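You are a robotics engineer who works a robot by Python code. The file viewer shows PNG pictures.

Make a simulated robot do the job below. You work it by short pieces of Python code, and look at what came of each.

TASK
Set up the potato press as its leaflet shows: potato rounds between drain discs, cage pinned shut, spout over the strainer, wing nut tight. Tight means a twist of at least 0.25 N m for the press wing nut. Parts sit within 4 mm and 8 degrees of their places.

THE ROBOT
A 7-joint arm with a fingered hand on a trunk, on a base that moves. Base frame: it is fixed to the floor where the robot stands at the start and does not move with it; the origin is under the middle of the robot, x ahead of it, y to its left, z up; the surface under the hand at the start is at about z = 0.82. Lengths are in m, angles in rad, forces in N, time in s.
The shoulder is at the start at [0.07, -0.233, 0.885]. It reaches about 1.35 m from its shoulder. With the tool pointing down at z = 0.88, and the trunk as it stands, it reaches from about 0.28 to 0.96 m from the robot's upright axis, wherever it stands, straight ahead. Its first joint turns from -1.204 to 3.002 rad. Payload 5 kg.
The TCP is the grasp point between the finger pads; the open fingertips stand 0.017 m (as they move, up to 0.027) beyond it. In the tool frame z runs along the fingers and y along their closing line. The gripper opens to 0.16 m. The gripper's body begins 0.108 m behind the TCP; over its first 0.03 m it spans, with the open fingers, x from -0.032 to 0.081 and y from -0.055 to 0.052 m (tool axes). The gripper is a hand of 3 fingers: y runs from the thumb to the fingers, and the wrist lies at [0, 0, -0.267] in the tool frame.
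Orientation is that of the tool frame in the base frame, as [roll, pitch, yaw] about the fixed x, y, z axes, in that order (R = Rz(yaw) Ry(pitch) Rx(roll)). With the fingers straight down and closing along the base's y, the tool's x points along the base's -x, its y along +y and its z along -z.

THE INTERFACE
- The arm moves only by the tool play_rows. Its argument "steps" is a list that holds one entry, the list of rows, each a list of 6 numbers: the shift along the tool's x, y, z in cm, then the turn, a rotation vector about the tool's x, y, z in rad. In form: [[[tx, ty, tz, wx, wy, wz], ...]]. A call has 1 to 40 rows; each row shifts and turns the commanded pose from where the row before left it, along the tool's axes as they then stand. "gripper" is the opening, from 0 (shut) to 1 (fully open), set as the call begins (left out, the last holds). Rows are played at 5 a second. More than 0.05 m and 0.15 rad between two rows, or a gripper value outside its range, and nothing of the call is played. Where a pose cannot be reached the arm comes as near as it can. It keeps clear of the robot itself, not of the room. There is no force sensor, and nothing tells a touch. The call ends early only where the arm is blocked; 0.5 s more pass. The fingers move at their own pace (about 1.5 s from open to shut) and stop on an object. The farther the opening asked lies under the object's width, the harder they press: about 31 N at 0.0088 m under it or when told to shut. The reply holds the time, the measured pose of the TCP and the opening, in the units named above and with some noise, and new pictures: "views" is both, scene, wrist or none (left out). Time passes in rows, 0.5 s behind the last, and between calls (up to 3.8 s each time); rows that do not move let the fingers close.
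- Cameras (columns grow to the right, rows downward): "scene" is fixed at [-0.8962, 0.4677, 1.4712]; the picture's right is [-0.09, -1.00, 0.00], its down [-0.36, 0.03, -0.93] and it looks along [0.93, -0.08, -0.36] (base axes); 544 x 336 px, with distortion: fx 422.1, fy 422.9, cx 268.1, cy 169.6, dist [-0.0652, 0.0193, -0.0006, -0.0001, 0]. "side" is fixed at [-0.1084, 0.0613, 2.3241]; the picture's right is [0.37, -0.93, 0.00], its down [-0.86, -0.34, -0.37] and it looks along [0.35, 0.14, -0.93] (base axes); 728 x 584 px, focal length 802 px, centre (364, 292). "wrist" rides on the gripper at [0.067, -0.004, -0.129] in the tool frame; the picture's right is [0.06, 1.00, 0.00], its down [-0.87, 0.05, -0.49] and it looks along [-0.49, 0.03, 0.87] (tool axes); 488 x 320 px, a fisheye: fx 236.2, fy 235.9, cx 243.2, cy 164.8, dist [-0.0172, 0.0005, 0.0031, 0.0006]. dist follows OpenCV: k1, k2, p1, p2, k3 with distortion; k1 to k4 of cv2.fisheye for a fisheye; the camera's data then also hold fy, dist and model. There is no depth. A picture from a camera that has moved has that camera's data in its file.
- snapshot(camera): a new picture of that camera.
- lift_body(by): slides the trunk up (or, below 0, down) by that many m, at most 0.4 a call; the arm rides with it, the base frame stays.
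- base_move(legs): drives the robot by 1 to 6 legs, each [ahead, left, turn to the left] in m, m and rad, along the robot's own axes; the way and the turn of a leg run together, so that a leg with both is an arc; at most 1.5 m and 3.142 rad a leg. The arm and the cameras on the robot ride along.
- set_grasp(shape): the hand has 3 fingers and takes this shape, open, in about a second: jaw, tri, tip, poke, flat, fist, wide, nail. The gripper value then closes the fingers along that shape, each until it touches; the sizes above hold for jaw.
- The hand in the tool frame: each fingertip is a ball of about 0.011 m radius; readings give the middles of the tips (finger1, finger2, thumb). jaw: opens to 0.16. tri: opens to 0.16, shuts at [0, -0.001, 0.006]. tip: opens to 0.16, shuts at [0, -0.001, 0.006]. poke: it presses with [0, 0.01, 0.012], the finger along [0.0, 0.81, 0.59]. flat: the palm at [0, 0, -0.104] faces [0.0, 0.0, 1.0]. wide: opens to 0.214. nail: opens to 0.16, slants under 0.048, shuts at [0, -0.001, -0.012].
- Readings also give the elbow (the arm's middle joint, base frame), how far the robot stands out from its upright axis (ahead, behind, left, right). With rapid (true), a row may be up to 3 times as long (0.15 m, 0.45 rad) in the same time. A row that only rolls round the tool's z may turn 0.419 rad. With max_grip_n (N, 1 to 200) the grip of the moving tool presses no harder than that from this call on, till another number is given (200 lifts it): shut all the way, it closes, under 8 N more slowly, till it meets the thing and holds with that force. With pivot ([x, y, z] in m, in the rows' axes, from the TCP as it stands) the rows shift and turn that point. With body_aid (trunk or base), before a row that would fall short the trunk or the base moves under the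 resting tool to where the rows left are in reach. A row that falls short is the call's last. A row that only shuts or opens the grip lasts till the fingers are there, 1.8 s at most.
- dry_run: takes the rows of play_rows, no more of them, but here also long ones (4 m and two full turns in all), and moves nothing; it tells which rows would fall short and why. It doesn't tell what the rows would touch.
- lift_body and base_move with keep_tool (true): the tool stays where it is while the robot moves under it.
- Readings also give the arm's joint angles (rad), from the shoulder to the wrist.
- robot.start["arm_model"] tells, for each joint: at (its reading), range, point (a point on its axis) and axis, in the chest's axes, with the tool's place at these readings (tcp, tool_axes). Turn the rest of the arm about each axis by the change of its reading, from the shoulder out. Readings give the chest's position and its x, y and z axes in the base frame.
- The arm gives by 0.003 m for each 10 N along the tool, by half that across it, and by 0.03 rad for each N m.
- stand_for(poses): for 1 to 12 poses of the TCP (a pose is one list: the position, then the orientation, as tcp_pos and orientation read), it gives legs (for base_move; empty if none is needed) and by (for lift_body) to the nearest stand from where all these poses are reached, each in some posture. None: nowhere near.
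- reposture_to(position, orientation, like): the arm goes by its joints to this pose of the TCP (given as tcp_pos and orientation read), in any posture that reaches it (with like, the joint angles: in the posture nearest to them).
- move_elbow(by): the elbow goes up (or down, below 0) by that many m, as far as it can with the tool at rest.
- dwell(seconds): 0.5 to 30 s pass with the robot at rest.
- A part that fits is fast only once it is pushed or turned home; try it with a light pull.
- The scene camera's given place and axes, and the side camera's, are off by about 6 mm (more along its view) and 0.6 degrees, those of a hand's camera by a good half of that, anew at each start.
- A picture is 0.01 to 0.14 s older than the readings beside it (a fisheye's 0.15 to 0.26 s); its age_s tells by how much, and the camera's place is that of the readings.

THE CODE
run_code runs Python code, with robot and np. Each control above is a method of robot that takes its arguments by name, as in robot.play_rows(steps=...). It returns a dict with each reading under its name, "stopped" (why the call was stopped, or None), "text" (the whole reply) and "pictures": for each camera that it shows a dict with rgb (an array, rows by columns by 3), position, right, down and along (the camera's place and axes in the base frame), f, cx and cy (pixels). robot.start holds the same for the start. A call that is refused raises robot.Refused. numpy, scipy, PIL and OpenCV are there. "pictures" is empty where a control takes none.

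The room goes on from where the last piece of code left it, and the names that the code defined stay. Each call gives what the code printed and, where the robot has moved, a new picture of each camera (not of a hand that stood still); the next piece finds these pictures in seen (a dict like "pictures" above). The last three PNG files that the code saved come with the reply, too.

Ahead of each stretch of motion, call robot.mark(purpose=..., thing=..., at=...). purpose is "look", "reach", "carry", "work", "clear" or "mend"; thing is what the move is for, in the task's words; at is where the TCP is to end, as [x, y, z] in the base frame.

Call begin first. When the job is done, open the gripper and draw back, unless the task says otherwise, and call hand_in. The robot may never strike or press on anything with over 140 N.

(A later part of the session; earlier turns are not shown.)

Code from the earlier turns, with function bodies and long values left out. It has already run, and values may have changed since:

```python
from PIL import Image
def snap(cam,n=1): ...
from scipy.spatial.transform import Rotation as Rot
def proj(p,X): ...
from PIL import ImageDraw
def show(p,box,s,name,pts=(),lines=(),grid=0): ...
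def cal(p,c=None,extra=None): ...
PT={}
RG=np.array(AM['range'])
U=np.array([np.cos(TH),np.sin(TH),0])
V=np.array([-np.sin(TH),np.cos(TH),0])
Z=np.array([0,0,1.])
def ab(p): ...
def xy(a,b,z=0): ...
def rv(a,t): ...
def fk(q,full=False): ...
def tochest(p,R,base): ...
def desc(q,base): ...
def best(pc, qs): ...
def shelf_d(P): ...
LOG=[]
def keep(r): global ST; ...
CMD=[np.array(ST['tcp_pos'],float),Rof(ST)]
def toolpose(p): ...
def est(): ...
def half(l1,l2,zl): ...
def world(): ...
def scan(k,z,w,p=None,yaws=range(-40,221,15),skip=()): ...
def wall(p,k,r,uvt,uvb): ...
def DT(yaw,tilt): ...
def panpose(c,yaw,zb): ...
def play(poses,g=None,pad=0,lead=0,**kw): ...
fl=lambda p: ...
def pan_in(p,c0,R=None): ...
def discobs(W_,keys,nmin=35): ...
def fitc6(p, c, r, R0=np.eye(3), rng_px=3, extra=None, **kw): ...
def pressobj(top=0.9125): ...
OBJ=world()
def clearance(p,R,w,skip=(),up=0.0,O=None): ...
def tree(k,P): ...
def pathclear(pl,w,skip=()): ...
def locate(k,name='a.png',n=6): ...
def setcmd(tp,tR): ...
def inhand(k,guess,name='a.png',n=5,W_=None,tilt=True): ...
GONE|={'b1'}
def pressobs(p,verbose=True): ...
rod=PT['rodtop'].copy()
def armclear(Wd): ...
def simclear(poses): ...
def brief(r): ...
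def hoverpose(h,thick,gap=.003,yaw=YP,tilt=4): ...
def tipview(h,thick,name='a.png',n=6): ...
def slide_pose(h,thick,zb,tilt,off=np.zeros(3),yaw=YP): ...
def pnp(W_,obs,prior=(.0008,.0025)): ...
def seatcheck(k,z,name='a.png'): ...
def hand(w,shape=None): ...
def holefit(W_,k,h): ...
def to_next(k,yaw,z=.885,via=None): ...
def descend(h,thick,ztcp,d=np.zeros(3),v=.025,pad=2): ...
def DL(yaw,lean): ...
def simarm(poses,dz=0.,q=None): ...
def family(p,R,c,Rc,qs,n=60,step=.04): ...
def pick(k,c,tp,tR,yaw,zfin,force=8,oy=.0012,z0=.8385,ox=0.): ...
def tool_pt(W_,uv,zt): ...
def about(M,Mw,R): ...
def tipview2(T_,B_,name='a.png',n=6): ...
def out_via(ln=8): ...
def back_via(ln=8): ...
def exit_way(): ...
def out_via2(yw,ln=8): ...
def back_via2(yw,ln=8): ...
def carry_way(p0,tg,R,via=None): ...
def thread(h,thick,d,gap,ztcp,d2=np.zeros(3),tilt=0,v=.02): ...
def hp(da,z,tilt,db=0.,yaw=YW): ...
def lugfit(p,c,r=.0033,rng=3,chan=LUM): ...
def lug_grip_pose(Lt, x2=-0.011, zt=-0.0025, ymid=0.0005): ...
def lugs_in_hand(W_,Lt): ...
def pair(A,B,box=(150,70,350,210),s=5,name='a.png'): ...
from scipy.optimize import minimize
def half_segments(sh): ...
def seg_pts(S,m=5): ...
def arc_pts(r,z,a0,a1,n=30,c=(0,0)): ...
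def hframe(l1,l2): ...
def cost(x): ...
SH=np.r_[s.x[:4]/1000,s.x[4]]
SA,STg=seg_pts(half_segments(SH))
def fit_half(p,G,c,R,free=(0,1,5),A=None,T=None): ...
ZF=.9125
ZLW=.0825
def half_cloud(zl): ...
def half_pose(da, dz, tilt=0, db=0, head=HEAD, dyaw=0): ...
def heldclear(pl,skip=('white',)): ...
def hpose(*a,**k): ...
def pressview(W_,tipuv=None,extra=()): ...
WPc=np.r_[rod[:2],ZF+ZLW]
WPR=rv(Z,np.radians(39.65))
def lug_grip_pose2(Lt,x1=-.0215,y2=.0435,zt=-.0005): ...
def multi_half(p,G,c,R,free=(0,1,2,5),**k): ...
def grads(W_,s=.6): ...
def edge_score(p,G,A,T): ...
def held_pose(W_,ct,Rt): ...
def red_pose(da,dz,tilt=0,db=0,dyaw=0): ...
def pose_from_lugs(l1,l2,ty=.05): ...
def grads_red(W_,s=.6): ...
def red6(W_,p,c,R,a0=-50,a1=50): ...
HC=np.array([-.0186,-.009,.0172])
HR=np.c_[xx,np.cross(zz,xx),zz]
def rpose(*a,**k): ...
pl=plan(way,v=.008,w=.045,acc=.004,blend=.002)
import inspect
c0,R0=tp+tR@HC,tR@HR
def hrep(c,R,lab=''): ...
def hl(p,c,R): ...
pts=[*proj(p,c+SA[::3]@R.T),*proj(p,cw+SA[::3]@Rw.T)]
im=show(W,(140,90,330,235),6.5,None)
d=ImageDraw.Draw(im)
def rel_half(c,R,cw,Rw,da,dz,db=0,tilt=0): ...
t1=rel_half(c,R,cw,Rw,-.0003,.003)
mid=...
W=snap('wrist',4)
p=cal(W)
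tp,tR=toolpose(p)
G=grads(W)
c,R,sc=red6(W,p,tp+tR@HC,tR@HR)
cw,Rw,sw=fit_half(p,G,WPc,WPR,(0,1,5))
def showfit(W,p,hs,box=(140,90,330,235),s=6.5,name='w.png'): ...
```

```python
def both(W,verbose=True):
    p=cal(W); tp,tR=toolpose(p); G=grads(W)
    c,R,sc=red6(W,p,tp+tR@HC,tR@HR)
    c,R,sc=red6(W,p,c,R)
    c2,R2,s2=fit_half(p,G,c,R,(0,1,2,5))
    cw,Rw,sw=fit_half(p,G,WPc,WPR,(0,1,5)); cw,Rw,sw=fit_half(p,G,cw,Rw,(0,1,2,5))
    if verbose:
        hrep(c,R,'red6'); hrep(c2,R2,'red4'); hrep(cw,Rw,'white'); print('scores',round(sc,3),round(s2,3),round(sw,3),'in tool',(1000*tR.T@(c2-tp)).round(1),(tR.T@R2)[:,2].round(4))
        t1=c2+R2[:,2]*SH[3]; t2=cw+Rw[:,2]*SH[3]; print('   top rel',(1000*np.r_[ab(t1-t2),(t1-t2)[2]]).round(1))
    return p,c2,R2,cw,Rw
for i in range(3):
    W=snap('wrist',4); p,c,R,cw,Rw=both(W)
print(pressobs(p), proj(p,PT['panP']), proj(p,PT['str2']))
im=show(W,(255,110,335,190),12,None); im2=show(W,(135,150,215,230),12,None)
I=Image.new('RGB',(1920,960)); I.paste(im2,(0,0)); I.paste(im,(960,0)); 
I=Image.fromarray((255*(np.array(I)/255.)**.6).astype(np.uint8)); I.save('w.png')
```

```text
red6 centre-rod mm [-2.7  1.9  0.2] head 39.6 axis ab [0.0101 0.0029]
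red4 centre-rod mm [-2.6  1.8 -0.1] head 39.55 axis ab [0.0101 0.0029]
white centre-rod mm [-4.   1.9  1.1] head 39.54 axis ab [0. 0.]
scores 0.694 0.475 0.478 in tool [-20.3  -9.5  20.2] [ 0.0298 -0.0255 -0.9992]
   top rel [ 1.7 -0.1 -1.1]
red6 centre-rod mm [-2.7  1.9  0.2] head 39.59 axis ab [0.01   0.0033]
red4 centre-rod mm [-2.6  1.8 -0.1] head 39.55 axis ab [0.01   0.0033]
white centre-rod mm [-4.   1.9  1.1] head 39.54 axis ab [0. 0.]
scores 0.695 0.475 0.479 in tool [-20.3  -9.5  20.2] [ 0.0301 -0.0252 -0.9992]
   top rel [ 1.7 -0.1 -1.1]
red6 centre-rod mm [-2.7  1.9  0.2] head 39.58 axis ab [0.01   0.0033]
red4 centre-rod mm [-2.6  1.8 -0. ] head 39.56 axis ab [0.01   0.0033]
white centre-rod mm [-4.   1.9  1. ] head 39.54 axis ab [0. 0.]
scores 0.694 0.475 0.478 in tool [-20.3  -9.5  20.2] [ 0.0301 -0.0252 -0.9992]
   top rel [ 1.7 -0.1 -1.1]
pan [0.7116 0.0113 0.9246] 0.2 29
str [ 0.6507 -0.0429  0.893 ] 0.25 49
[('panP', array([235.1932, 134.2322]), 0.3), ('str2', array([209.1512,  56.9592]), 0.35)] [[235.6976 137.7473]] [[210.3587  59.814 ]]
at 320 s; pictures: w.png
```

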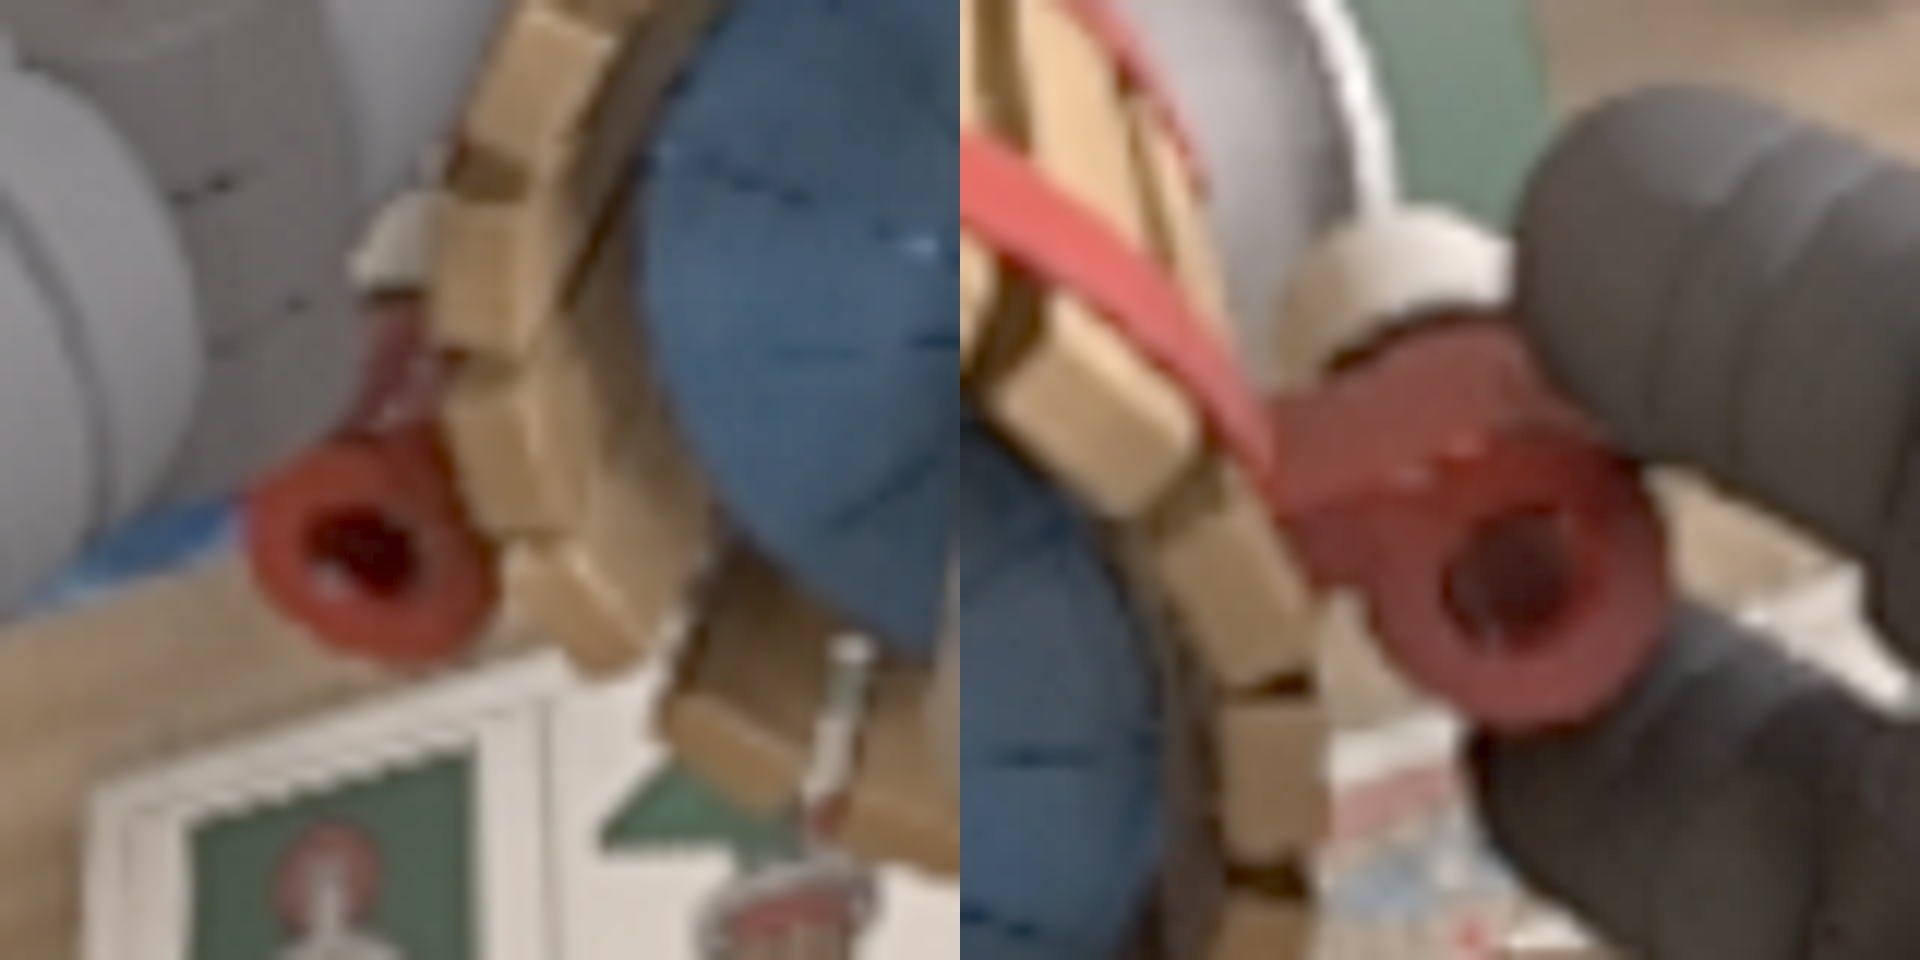

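```python
Wprev=W
r=play([(CMD[0]-Z*.0032,CMD[1])],pad=2)
W=snap('wrist',4); p,c,R,cw,Rw=both(W)
print(pressobs(p))
def lugzoom(W,boxes=((135,150,215,230),(255,110,335,190)),s=11,name='w.png'):
    ims=[show(W,b,s,None) for b in boxes]
    I=Image.new('RGB',(sum(i.width for i in ims),max(i.height for i in ims))); x=0
    for i in ims: I.paste(i,(x,0)); x+=i.width
    Image.fromarray((255*(np.array(I)/255.)**.6).astype(np.uint8)).save(name)
lugzoom(W)
import cv2
def shift(A,B,box):
    a=A['f32'][box[1]:box[3],box[0]:box[2]].mean(2).astype(np.float32); b=B['f32'][box[1]:box[3],box[0]:box[2]].mean(2).astype(np.float32)
    M=np.eye(2,3,dtype=np.float32); cc,M=cv2.findTransformECC(a,b,M,cv2.MOTION_TRANSLATION); return M[:,2].round(2),round(cc,3)
for b in [(195,112,265,138),(210,97,255,112),(288,145,312,168),(157,186,176,204)]: print(shift(Wprev,W,b))
```

```text
t 320.9 tcp [0.691, 0.0155, 1.013] ab [ 0.5219 -0.4531] yaw 17.45 lean [-0.0274 -0.0428] w 0.0782 stopped None q [2.491, 0.946, -2.391, 1.939, -1.433, 0.463, 1.122] shelf 0.015 chest tilt [0.0057, -0.0021]
   rows 3 err mm (a,b,z) [-0.3  0.   2.1] rot mrad [-1.7 -0.8 -2.9]
red6 centre-rod mm [-1.5  2.2  0.8] head 40.16 axis ab [0.0074 0.0115]
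red4 centre-rod mm [-1.5  2.2  0.7] head 40.2 axis ab [0.0074 0.0115]
white centre-rod mm [-2.2  1.7  1. ] head 40.24 axis ab [0. 0.]
scores 0.688 0.468 0.47 in tool [-19.9  -9.4  17.1] [ 0.0349 -0.0178 -0.9992]
   top rel [ 0.9  0.7 -0.3]
pan [0.7124 0.0123 0.9246] 0.21 25
str [ 0.6516 -0.0421  0.893 ] 0.31 45
[('panP', array([235.0665, 135.0515]), 0.3), ('str2', array([208.568,  57.044]), 0.35)]
(array([-0.42,  1.28], dtype=float32), 0.973)
(array([-1.13,  0.65], dtype=float32), 0.979)
(array([0.29, 0.77], dtype=float32), 0.955)
(array([-0.28,  2.96], dtype=float32), 0.947)
at 321 s; pictures: scene, wrist, side, w.png
```

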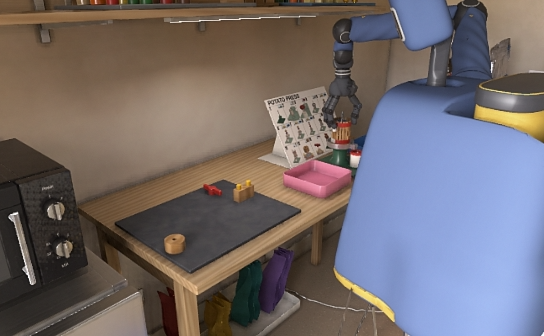

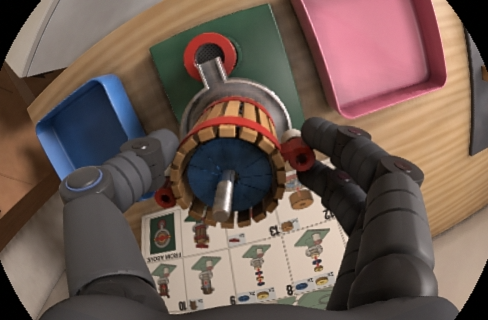

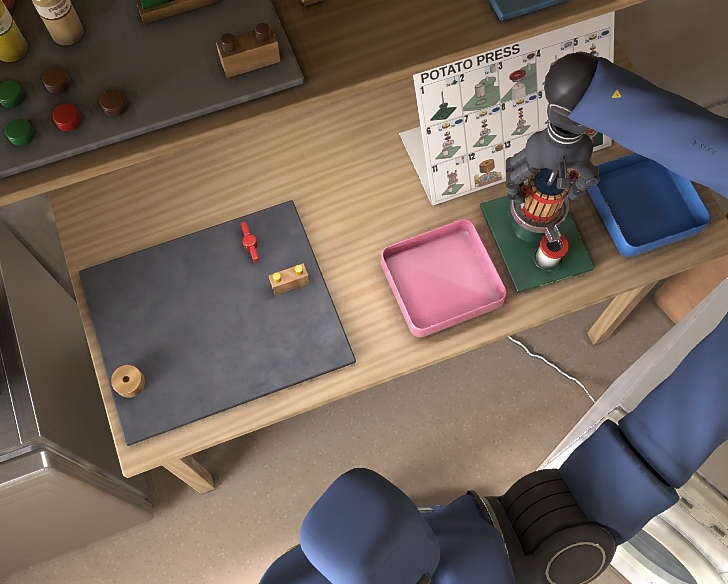

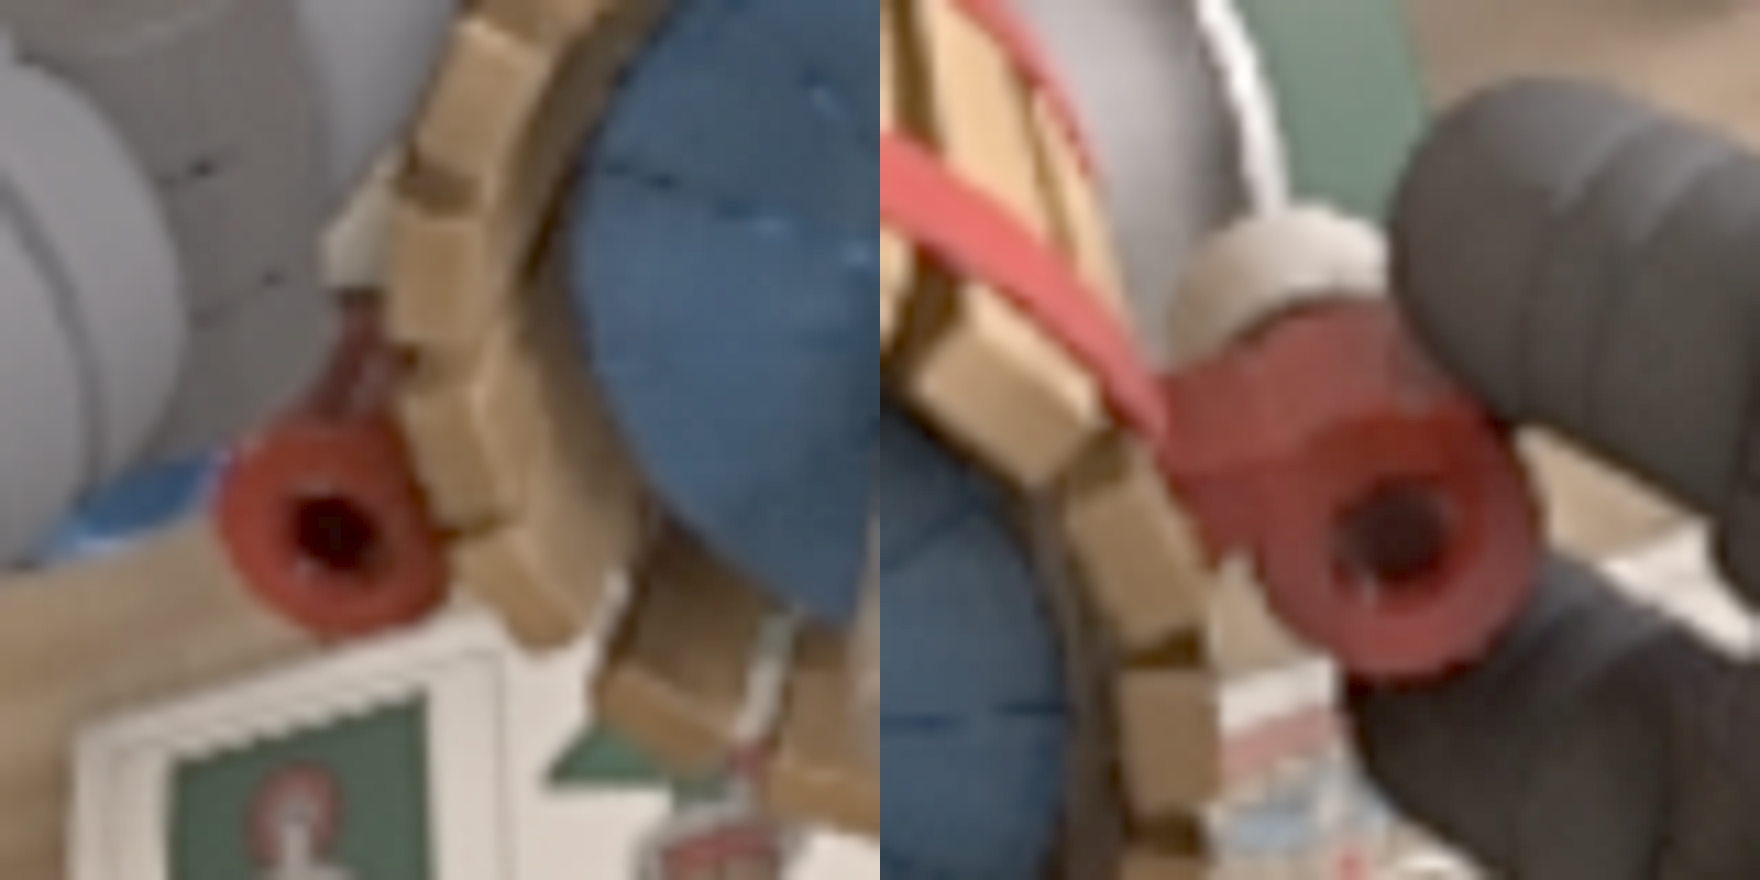

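```python
robot.mark(purpose='clear',thing='red cage half',at=[float(x) for x in CMD[0]+Z*.003])
r=play([(CMD[0]+Z*.001,CMD[1]),(CMD[0]+Z*.002,CMD[1]),(CMD[0]+Z*.003,CMD[1])],g=.15,pad=2)
Wprev=W
W=snap('wrist',4); p,c,R,cw,Rw=both(W)
print(pressobs(p)); print(ST['fingertips'])
lugzoom(W)
for e in LOG:
    if isinstance(e,dict) and e.get('shape')=='nail': last=e
print(type(LOG[0]),len(LOG))
```

```text
t 323.5 tcp [0.6929, 0.0165, 1.0136] ab [ 0.524  -0.4537] yaw 17.45 lean [-0.0274 -0.0428] w 0.1488 stopped None q [2.491, 0.944, -2.389, 1.934, -1.435, 0.466, 1.119] shelf 0.013 chest tilt [0.0058, -0.0021]
   rows 5 err mm (a,b,z) [ 1.8 -0.5 -0.3] rot mrad [-1.7 -0.8 -2.9]
red6 centre-rod mm [-0.5  1.4 -0.3] head 40.0 axis ab [0.0037 0.0098]
red4 centre-rod mm [-0.4  1.4 -0.4] head 40.0 axis ab [0.0037 0.0098]
white centre-rod mm [-1.5  1.4  0. ] head 40.58 axis ab [0. 0.]
scores 0.702 0.481 0.443 in tool [-19.1  -9.8  18.6] [ 0.0366 -0.0194 -0.9991]
   top rel [ 1.1  0.2 -0.4]
pan [0.7133 0.0127 0.9246] 0.25 29
str [ 0.6524 -0.0412  0.893 ] 0.21 50
[('panP', array([235.0137, 133.6277]), 0.3), ('str2', array([208.9185,  55.8573]), 0.35)]
[[0.0158, 0.0856, 0.0064], [-0.0148, 0.085, 0.0057], [-0.0003, -0.0866, 0.0056]]
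<class 'dict'> 135
at 324 s; pictures: scene, wrist, side, w.png
```

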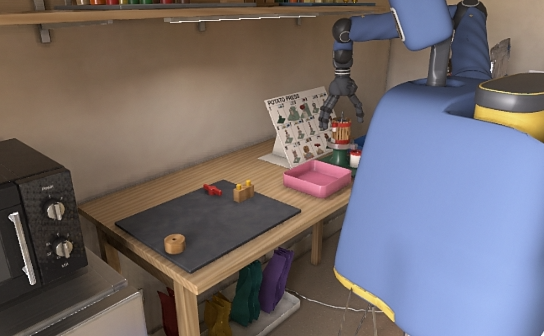

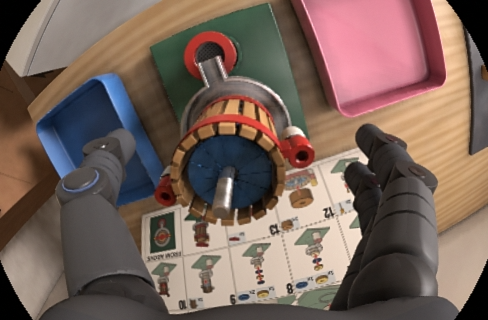

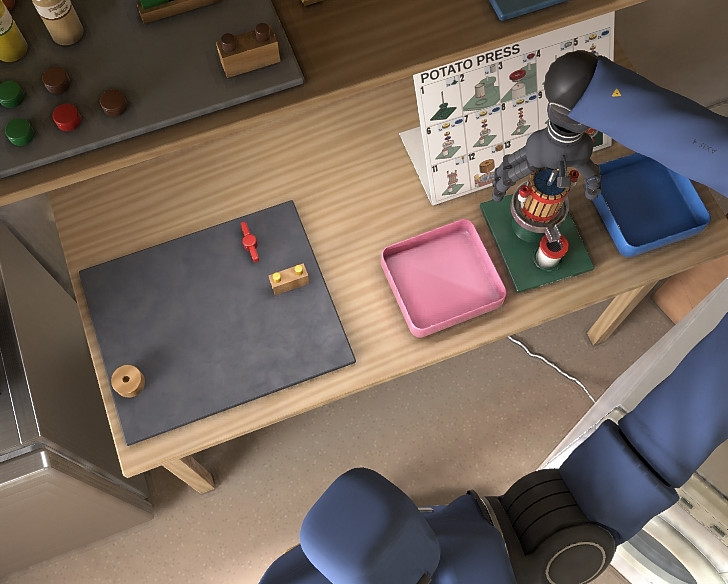

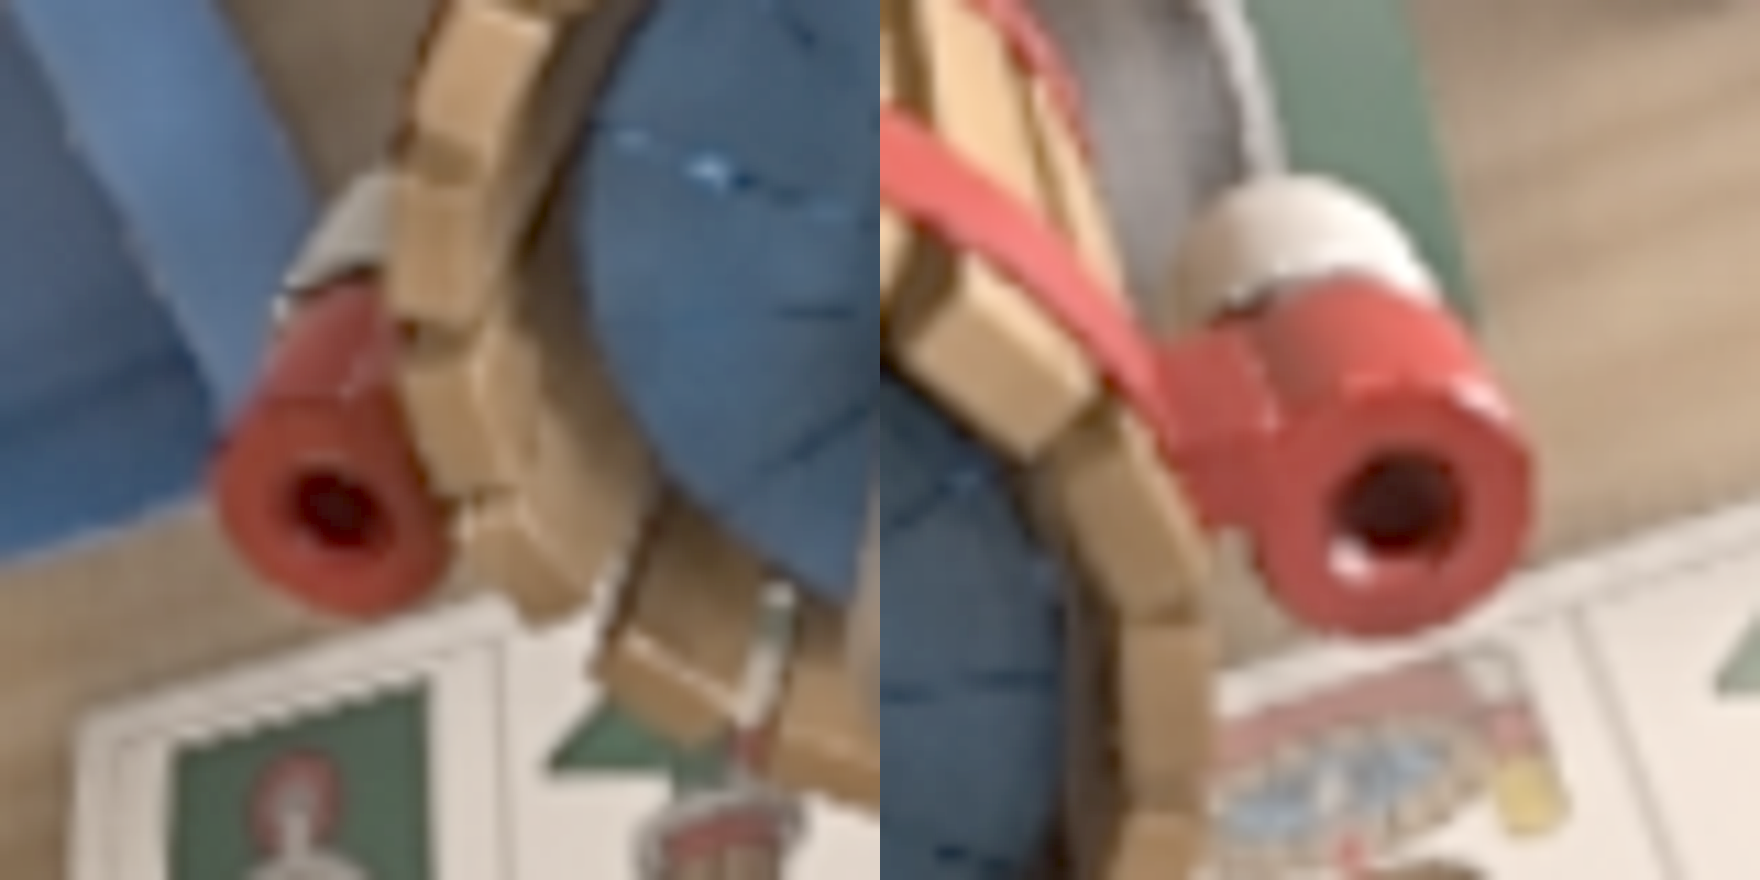

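```python
RW0=W; RPc,RPR=c,R; WPc2,WPR2=cw,Rw
seen_=set()
for e in LOG:
    k=(e.get('shape'),round(e.get('width',0),2))
    if k not in seen_:
        seen_.add(k); print(k,e.get('fingertips'))
names=[k for k,v in globals().items() if isinstance(v,dict) and 'rgb' in v]
print(names)
print({k:np.round(v,4) for k,v in PT.items()})
print(list(OBJ.keys()),GONE)
```

```text
('jaw', 0.16) [[0.0146, 0.0901, 0.0064], [-0.0148, 0.0895, 0.0056], [0.0007, -0.0918, 0.005]]
('jaw', 0.07) [[0.0141, 0.0444, 0.0062], [-0.0146, 0.0444, 0.0056], [-0.0007, -0.0472, 0.0046]]
('jaw', 0.04) [[0.0155, 0.0287, 0.0056], [-0.0152, 0.0319, 0.0061], [-0.0001, -0.0314, 0.0054]]
('jaw', 0.05) [[0.0147, 0.0341, 0.0066], [-0.0149, 0.0344, 0.0061], [-0.0005, -0.0347, 0.0051]]
('jaw', 0.06) [[0.0154, 0.0429, 0.0054], [-0.0149, 0.0428, 0.0073], [-0.0005, -0.045, 0.0051]]
('jaw', 0.12) [[0.0149, 0.0705, 0.0074], [-0.0146, 0.0724, 0.0063], [0.0, -0.0731, 0.0042]]
('jaw', 0.1) [[0.0143, 0.0577, 0.0066], [-0.0146, 0.0609, 0.0058], [-0.0001, -0.065, 0.0056]]
('jaw', 0.08) [[0.0156, 0.0584, 0.0061], [-0.0144, 0.0366, 0.0047], [0.0002, -0.0574, 0.0048]]
('jaw', 0.01) [[0.015, 0.0111, 0.0075], [-0.0151, 0.0154, 0.0054], [-0.0004, -0.0194, 0.0052]]
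('nail', 0.16) [[0.015, 0.0897, 0.0071], [-0.0151, 0.0893, 0.0072], [-0.0002, -0.0894, 0.0061]]
('nail', 0.07) [[0.0152, 0.04, -0.0006], [-0.015, 0.041, -0.0001], [0.0001, -0.0437, 0.0017]]
('nail', 0.06) [[0.0149, 0.0396, -0.0042], [-0.0147, 0.0392, -0.0043], [0.0002, -0.0407, -0.0049]]
('nail', 0.05) [[0.0149, 0.0317, -0.0108], [-0.0148, 0.0332, -0.0113], [0.0004, -0.0366, -0.0108]]
('nail', 0.04) [[0.0152, 0.0325, -0.0102], [-0.0146, 0.033, -0.0113], [-0.0007, -0.0358, -0.0118]]
('jaw', 0.15) [[0.0144, 0.0867, 0.0069], [-0.0155, 0.0875, 0.0066], [-0.0003, -0.089, 0.0063]]
('jaw', 0.14) [[0.0149, 0.0802, 0.0054], [-0.0146, 0.0814, 0.0058], [-0.0004, -0.0814, 0.0049]]
('jaw', 0.09) [[0.0154, 0.0389, 0.0056], [-0.0154, 0.0671, 0.0059], [-0.0002, -0.0725, 0.0048]]
('jaw', 0.02) [[0.0151, 0.0079, 0.0062], [-0.0151, 0.0266, 0.0063], [-0.0001, -0.0249, 0.0052]]
('jaw', 0.13) [[0.0151, 0.0778, 0.0062], [-0.0145, 0.0782, 0.0058], [-0.0003, -0.0797, 0.005]]
('jaw', 0.11) [[0.0147, 0.0661, 0.0075], [-0.0146, 0.0647, 0.0069], [0.0, -0.0681, 0.0046]]
['S0', 'C0', 'W0', 'S', 'C', 'p', 'W', 'S1', 'C1', 'W1', 'S2', 'C2', 'W2', 'W3', 'W_', 'W4', 'W5', 'S5', 'p4', 'W6', 'W7', 'Sx', 'W8', 'W9', 'C9', 'Wa', 'Wb', 'W10', 'W11', 'W12', 'W13', 'W14', 'W15', 'C15', 'W16', 'W17', 'S17', 'W18', 'S18', 'W19', 'W20', 'C20', 'W21', 'S21', 'W22', 'S22', 'W23', 'W24', 'W24a', 'W25', 'C25', 'W26', 'W27', 'W28', 'W29', 'C29', 'W30', 'C30', 'W31', 'W32', 'W33', 'S33', 'W34', 'W35', 'W36', 'W37', 'W38', 'W39', 'W40', 'W41', 'NUTV', 'S_', 'ps', 'p0', 'Y4V', 'B4V', 'B4P', 'B4V2', 'Y2V', 'Y2P', 'Y2V2', 'Y2V3', 'B3V', 'WHV', 'WHP', 'WG0', 'WG1', 'C_', 'pc_', 'pw', 'WHV2', 'Wv', 'WP1', 'WP3', 'WP4', 'RHV', 'RG0', 'RG1', 'RP1', 'RP2', 'Wprev', 'RW0']
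{'b1': array([0.5063, 0.49  , 0.8376]), 'b2': array([0.3731, 0.6591, 0.8372]), 'b3': array([0.242 , 0.7522, 0.8371]), 'b4': array([0.1905, 0.6777, 0.8371]), 'b5': array([0.1797, 0.4463, 0.8371]), 'block': array([0.1071, 0.6248, 0.8594]), 'cup': array([0.4626, 0.429 , 0.8846]), 'matc1': array([0.3082, 0.2414, 0.8264]), 'matc2': array([0.0002, 0.576 , 0.8264]), 'matc3': array([0.2762, 0.8312, 0.8264]), 'matc4': array([0.5864, 0.4955, 0.8264]), 'nut': array([0.4555, 0.5308, 0.8521]), 'pan': array([0.269 , 0.613 , 0.8345]), 'pin1': array([0.3946, 0.4403, 0.8859]), 'pin2': array([0.4248, 0.4071, 0.8859]), 'rl1': array([0.1478, 0.5849, 0.9296]), 'rl2': array([0.083 , 0.5092, 0.9296]), 'rodbot': array([0.7142, 0.0114, 0.9081]), 'rodtop': array([0.7141, 0.0113, 1.0486]), 'str': array([0.3643, 0.4953, 0.8495]), 'wl1': array([0.334 , 0.4159, 0.9119]), 'wl2': array([0.252 , 0.359 , 0.9119]), 'y1': array([0.3459, 0.3211, 0.8435]), 'y2': array([0.2726, 0.4609, 0.8436]), 'y3': array([0.4419, 0.5996, 0.8435]), 'y4': array([0.3271, 0.7211, 0.8436]), 'bc1': array([ 0.6679, -0.1355,  0.8335]), 'bc2': array([0.7205, 0.1258, 0.8335]), 'bc3': array([ 0.8283, -0.0033,  0.8335]), 'ring': array([ 0.6504, -0.0389,  0.8421]), 'bc4': array([ 0.562 , -0.0058,  0.8335]), 'panrim': array([0.269 , 0.613 , 0.8486]), 'str2': array([ 0.6532, -0.0406,  0.893 ]), 'panP': array([0.7149, 0.0131, 0.9246])}
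['b1', 'b2', 'b3', 'b4', 'b5', 'y1', 'y2', 'y3', 'y4', 'str', 'str2', 'pan', 'block', 'white', 'red', 'holder', 'pin1', 'pin2', 'nut', 'rod', 'panP', 'strP', 'leaf', 'leafbase', 'pink', 'stack', 'whiteP'] {'b2', 'red', 'y3', 'b5', 'y4', 'white', 'b4', 'b1', 'b3', 'y2', 'pan', 'y1', 'str'}
at 324 s; pictures: none, as the robot has not moved
```

```python
best_=[]
for n in names:
    q=globals()[n]
    if q['rgb'].shape[1]!=488: continue
    try:
        pc=cal(q) if not q.get('cal') else q
        for k in ('pin1','pin2'):
            uv=proj(pc,PT[k])[0]; d=np.linalg.norm(pc['position']-PT[k])
            if 10<uv[0]<478 and 10<uv[1]<310 and np.dot(PT[k]-pc['position'],pc['along'])>0: best_.append((round(d,3),n,k,uv.round(0)))
    except Exception as e: pass
best_.sort(key=lambda x:x[0]); print(best_[:14])
ims=[]
for d,n,k,uv in best_[:8]:
    q=globals()[n]; u,v=int(uv[0]),int(uv[1]); ims.append(show(q,(u-25,v-25,u+25,v+25),8,None))
I=Image.new('RGB',(1600,800))
for i,im in enumerate(ims): I.paste(im,(400*(i%4),400*(i//4)))
I.save('a.png')
im=show(RW0,(140,150,400,300),5,None).rotate(180); im.save('b.png')
C=snap('scene',6); show(C,(195,170,265,210),16,'c.png')
```

```text
[(np.float64(0.106), 'Wa', 'pin1', array([148.,  96.])), (np.float64(0.106), 'Wb', 'pin1', array([148.,  96.])), (np.float64(0.123), 'Wa', 'pin2', array([75., 54.])), (np.float64(0.123), 'Wb', 'pin2', array([76., 53.])), (np.float64(0.123), 'Y2V2', 'pin1', array([38., 34.])), (np.float64(0.124), 'W3', 'pin2', array([242.,  89.])), (np.float64(0.124), 'W4', 'pin2', array([241.,  88.])), (np.float64(0.125), 'p4', 'pin2', array([242.,  90.])), (np.float64(0.13), 'W3', 'pin1', array([324.,  73.])), (np.float64(0.13), 'W4', 'pin1', array([324.,  73.])), (np.float64(0.131), 'p4', 'pin1', array([324.,  75.])),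 (np.float64(0.148), 'W9', 'pin1', array([173.,  84.])), (np.float64(0.155), 'Y2V3', 'pin1', array([83., 20.])), (np.float64(0.156), 'W31', 'pin2', array([448., 190.]))]
at 324 s; pictures: a.png, b.png, c.png
```

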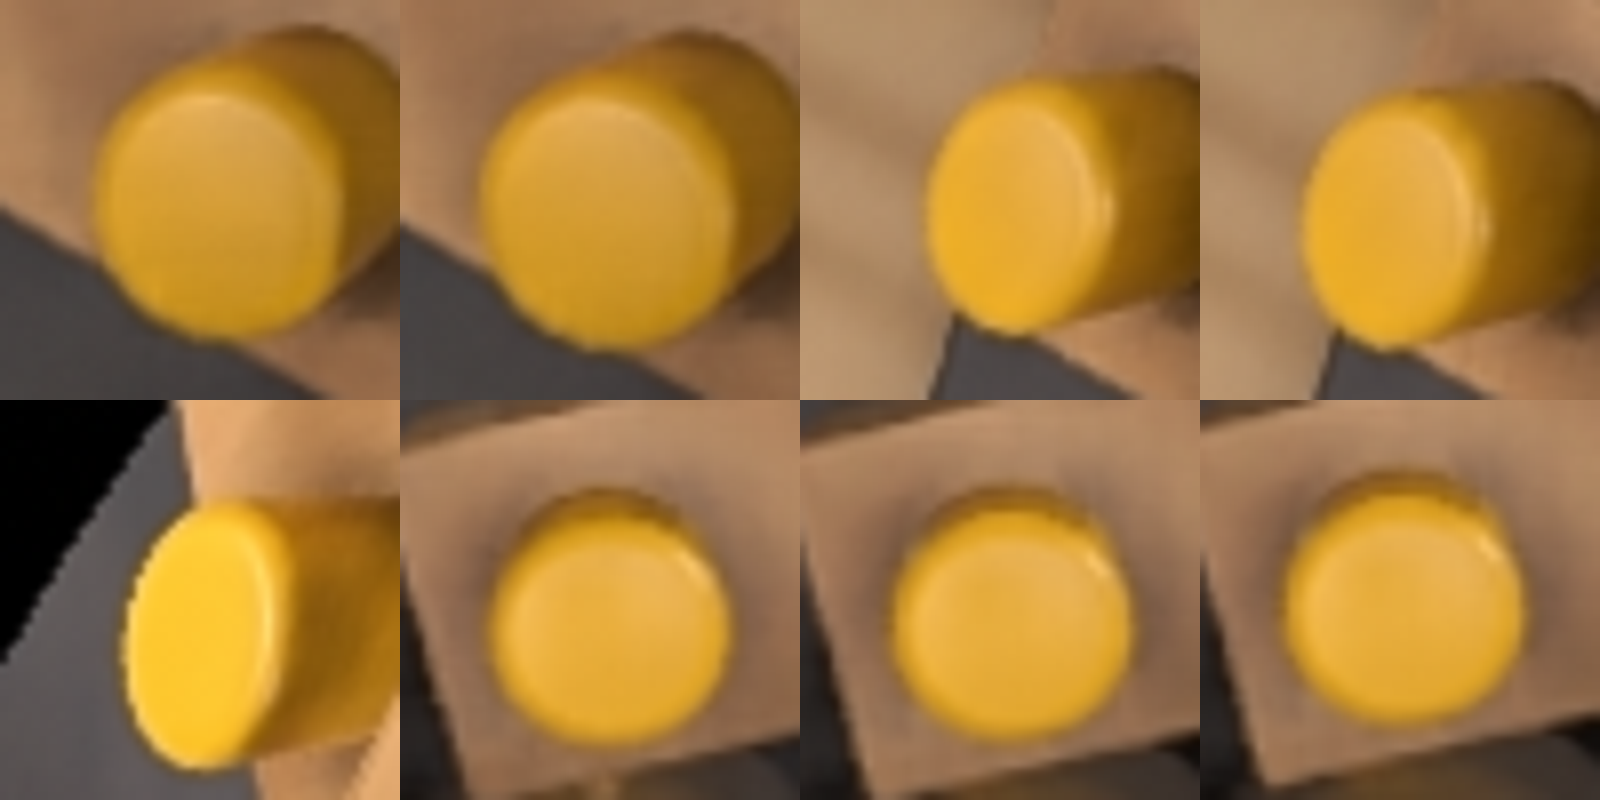

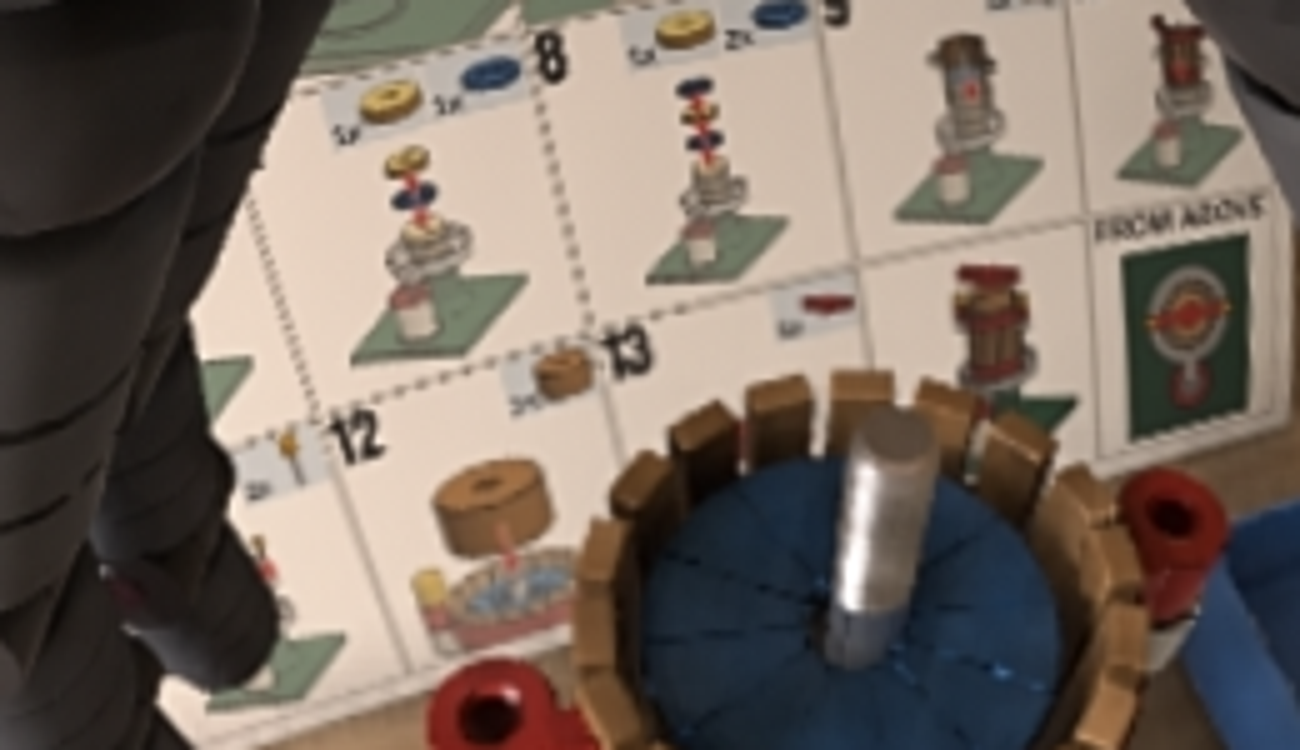

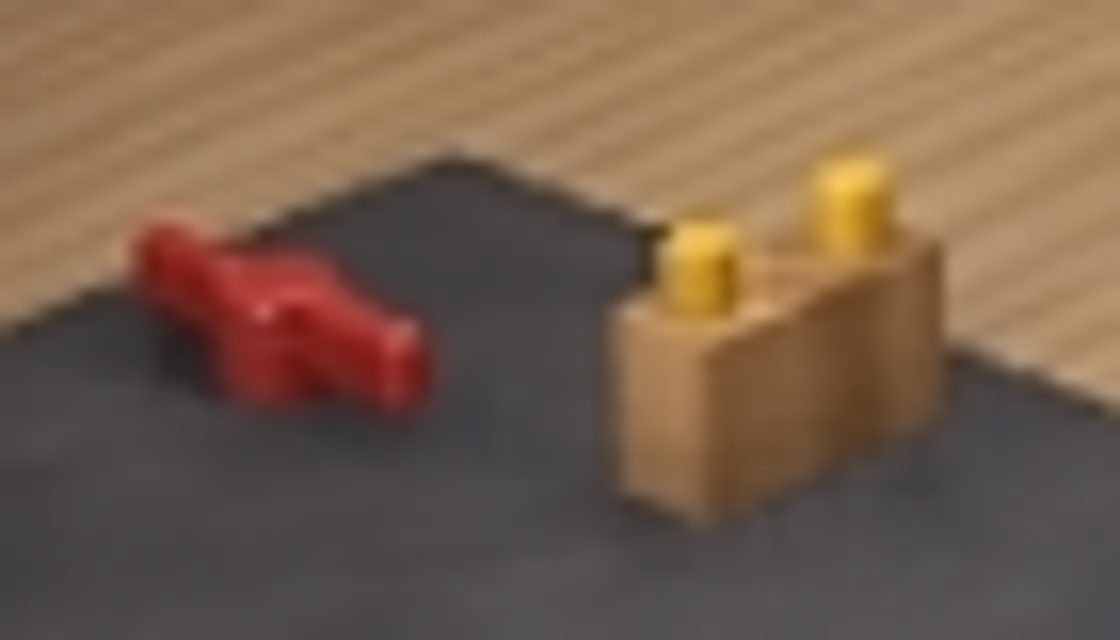

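```python
import time
def wd(q,b):
    _,_,J=fk(np.r_[q[:6],0],True); Rb=rv(Z,b[2]); return [Rb@j[0]+[b[0],b[1],b[3]] for j in J]
def clr(q,b):
    Wd=wd(q,b); t=np.linspace(0,1,10)[:,None]
    return np.r_[shelf_d(Wd[3]+(Wd[4]-Wd[3])*t)-0.069,shelf_d(Wd[5])-.055]
def optstand(T,cl,b0,q0s,zfix=None,amax=0.0,bmin=-.1):
    n=len(T)
    def ceq(x):
        b=x[:4]; r=[]
        for i in range(n):
            p,R=fk(np.r_[x[5+6*i:11+6*i],0]); r+=[p-rv(Z,b[2]).T@(T[i]-[b[0],b[1],b[3]]),R[:2,2]]
        if zfix: r.append([b[3]-zfix])
        return np.concatenate(r)
    def cin(x):
        Q=x[5:].reshape(n,6); b=x[:4]
        return np.r_[(Q-RG[:6,0]-x[4]).ravel(),(RG[:6,1]-Q-x[4]).ravel(),np.concatenate([clr(q,b)-cl for q in Q]),amax-ab(b[:2])[0],ab(b[:2])[1]-bmin]
    s=minimize(lambda x:-x[4],np.r_[b0,0,np.ravel(q0s)],constraints=[{'type':'eq','fun':ceq},{'type':'ineq','fun':cin}],method='SLSQP',options={'maxiter':80,'ftol':1e-5})
    b=s.x[:4]; print('cl',cl,'base',b.round(3),'ab',ab(b[:2]).round(3),'deg',np.degrees(b[2]).round(1),'margin',s.x[4].round(3),s.message,np.abs(ceq(s.x)).max().round(5))
    for i in range(n): q=np.r_[s.x[5+6*i:11+6*i],0]; print('   ',desc(q,b),clr(q,b).min().round(3))
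    return s.x
print(ab(PT['pin1']),ab(PT['pin2']))
qn=np.array(ST['joint angles']); b0=np.array([-.1008,-.0024,.627,1.164])
T=[np.r_[rod[:2],1.085]]
t0=time.time()
for bb in (b0,b0+[0,0,-.5,-.1],b0+[-.1,.15,-.4,-.2]):
    x=optstand(T,.02,bb,[qn[:6]]); print(time.time()-t0)
```

```text
[0.5882 0.0606] [0.5881 0.0157]
cl 0.02 base [ 0.049 -0.091 -0.063  1.102] ab [-0.025 -0.1  ] deg -3.6 margin 0.456 Optimization terminated successfully 0.0
    [ 2.51  0.06 -2.11  1.72 -0.94  0.86  0.  ] margin 0.46 elbow [ 0.1  -0.56] 1.55 j5 [ 0.48 -0.43] 1.41 0.02
0.365283727645874
cl 0.02 base [ 0.019 -0.117  0.687  1.034] ab [-0.064 -0.1  ] deg 39.3 margin -26.452 Optimization terminated successfully 0.0
    [ 2.88  0.62 -2.59  1.95 -1.23  0.86  0.  ] margin -0.02 elbow [ 0.13 -0.65] 1.48 j5 [ 0.48 -0.43] 1.41 0.02
1.5197694301605225
cl 0.02 base [ 0.049 -0.091 -0.063  1.102] ab [-0.025 -0.1  ] deg -3.6 margin 0.456 Optimization terminated successfully 0.0
    [ 2.51  0.06 -2.11  1.72 -0.94  0.86  0.  ] margin 0.46 elbow [ 0.1  -0.56] 1.55 j5 [ 0.48 -0.43] 1.41 0.02
1.9653468132019043
at 324 s; pictures: none, as the robot has not moved
```

```python
Tn={'rodhi':np.r_[rod[:2],1.085],'pinR':np.r_[(rod-.049*V)[:2],1.075],'pinL':np.r_[(rod+.049*V)[:2],1.075],'rodlo':np.r_[rod[:2],1.02],
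    'pin':xy(.588,.06,.892),'pinup':xy(.588,.016,.945),'block':xy(.5,.39,.86),'nut':xy(.692,.086,.862)}
def init(T,b):
    return [best(tochest(p,np.eye(3),b)[0],np.array([2.4,0.3,-2.0,1.7,-1.1,0.6,0]))[1][:6] for p in T]
for keys in (['rodhi','pinR','rodlo','pin','pinup'],['rodhi','pinR','rodlo','pin','block'],['rodhi','pinR','rodlo','pin','nut'],['rodhi','pinR','rodlo','pin','block','nut']):
    T=[Tn[k] for k in keys]; print(keys)
    b=np.array([-.08,0,.3,1.12]); t0=time.time()
    x=optstand(T,.018,b,init(T,b),bmin=-.08); print(time.time()-t0)
```

```text
['rodhi', 'pinR', 'rodlo', 'pin', 'pinup']
cl 0.018 base [ 0.054 -0.059  0.327  0.997] ab [-0.   -0.08] deg 18.7 margin 0.177 Optimization terminated successfully 0.0
    [ 2.74  0.42 -2.31  1.85 -1.18  0.95  0.  ] margin 0.23 elbow [ 0.1 -0.6] 1.47 j5 [ 0.48 -0.42] 1.41 0.021
    [ 2.74  0.44 -2.39  1.83 -1.18  0.93  0.  ] margin 0.18 elbow [ 0.09 -0.61] 1.47 j5 [ 0.49 -0.46] 1.40 0.018
    [ 2.58  0.51 -2.16  1.92 -1.27  0.79  0.  ] margin 0.20 elbow [ 0.13 -0.66] 1.42 j5 [ 0.49 -0.43] 1.35 0.041
    [ 2.2  -0.22 -1.62  1.67 -1.29  0.59  0.  ] margin 0.18 elbow [ 0.43 -0.35] 1.31 j5 [0.54 0.06] 1.24 0.101
    [ 2.35 -0.14 -1.7   1.71 -1.17  0.72  0.  ] margin 0.26 elbow [ 0.38 -0.37] 1.38 j5 [0.53 0.02] 1.28 0.074
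2.3942465782165527
['rodhi', 'pinR', 'rodlo', 'pin', 'block']
cl 0.018 base [ 0.054 -0.059  0.624  0.98 ] ab [ 0.   -0.08] deg 35.7 margin -0.13 Optimization terminated successfully 0.0
    [ 2.97  0.62 -2.55  1.96 -1.31  0.94  0.  ] margin 0.00 elbow [ 0.12 -0.64] 1.44 j5 [ 0.48 -0.42] 1.41 0.02
    [ 3.01  0.61 -2.7   1.95 -1.26  0.94  0.  ] margin -0.13 elbow [ 0.1  -0.63] 1.44 j5 [ 0.49 -0.46] 1.40 0.018
    [ 2.78  0.78 -2.32  2.04 -1.45  0.78  0.  ] margin 0.02 elbow [ 0.17 -0.71] 1.36 j5 [ 0.49 -0.43] 1.35 0.041
    [ 2.23  0.05 -1.73  1.83 -1.26  0.6   0.  ] margin 0.21 elbow [ 0.49 -0.36] 1.32 j5 [0.54 0.05] 1.24 0.063
    [ 2.33 -0.53 -1.72  1.34 -1.14  0.75  0.  ] margin -0.13 elbow [ 0.41 -0.04] 1.30 j5 [0.44 0.37] 1.20 0.13
4.471078395843506
['rodhi', 'pinR', 'rodlo', 'pin', 'nut']
cl 0.018 base [ 0.054 -0.059  0.397  1.003] ab [-0.   -0.08] deg 22.8 margin 0.121 Optimization terminated successfully 0.0
    [ 2.78  0.47 -2.37  1.9  -1.18  0.93  0.  ] margin 0.19 elbow [ 0.1  -0.61] 1.47 j5 [ 0.48 -0.42] 1.41 0.021
    [ 2.78  0.5  -2.44  1.88 -1.19  0.91  0.  ] margin 0.12 elbow [ 0.1  -0.62] 1.47 j5 [ 0.49 -0.47] 1.40 0.018
    [ 2.61  0.58 -2.19  1.97 -1.29  0.77  0.  ] margin 0.18 elbow [ 0.14 -0.68] 1.41 j5 [ 0.49 -0.43] 1.35 0.041
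    [ 2.21 -0.16 -1.67  1.72 -1.24  0.59  0.  ] margin 0.22 elbow [ 0.45 -0.35] 1.33 j5 [0.54 0.06] 1.24 0.086
    [ 2.1  -0.28 -1.72  1.41 -1.35  0.56  0.  ] margin 0.12 elbow [ 0.48 -0.29] 1.27 j5 [0.64 0.1 ] 1.21 0.107
2.420722723007202
['rodhi', 'pinR', 'rodlo', 'pin', 'block', 'nut']
cl 0.018 base [ 0.054 -0.059  0.624  0.98 ] ab [ 0.   -0.08] deg 35.7 margin -0.13 Optimization terminated successfully 0.0
    [ 2.97  0.61 -2.56  1.96 -1.3   0.95  0.  ] margin -0.00 elbow [ 0.12 -0.63] 1.44 j5 [ 0.48 -0.42] 1.41 0.021
    [ 3.01  0.61 -2.7   1.95 -1.26  0.94  0.  ] margin -0.13 elbow [ 0.1  -0.63] 1.44 j5 [ 0.49 -0.46] 1.40 0.018
    [ 2.78  0.78 -2.32  2.04 -1.45  0.78  0.  ] margin 0.02 elbow [ 0.17 -0.71] 1.36 j5 [ 0.49 -0.43] 1.35 0.041
    [ 2.23  0.05 -1.73  1.83 -1.26  0.6   0.  ] margin 0.21 elbow [ 0.49 -0.36] 1.32 j5 [0.54 0.05] 1.24 0.063
    [ 2.33 -0.53 -1.72  1.34 -1.14  0.75  0.  ] margin -0.13 elbow [ 0.41 -0.04] 1.30 j5 [0.44 0.37] 1.20 0.13
    [ 2.09 -0.03 -1.74  1.54 -1.4   0.52  0.  ] margin 0.07 elbow [ 0.53 -0.32] 1.25 j5 [0.65 0.09] 1.21 0.106
7.013503313064575
at 324 s; pictures: none, as the robot has not moved
```

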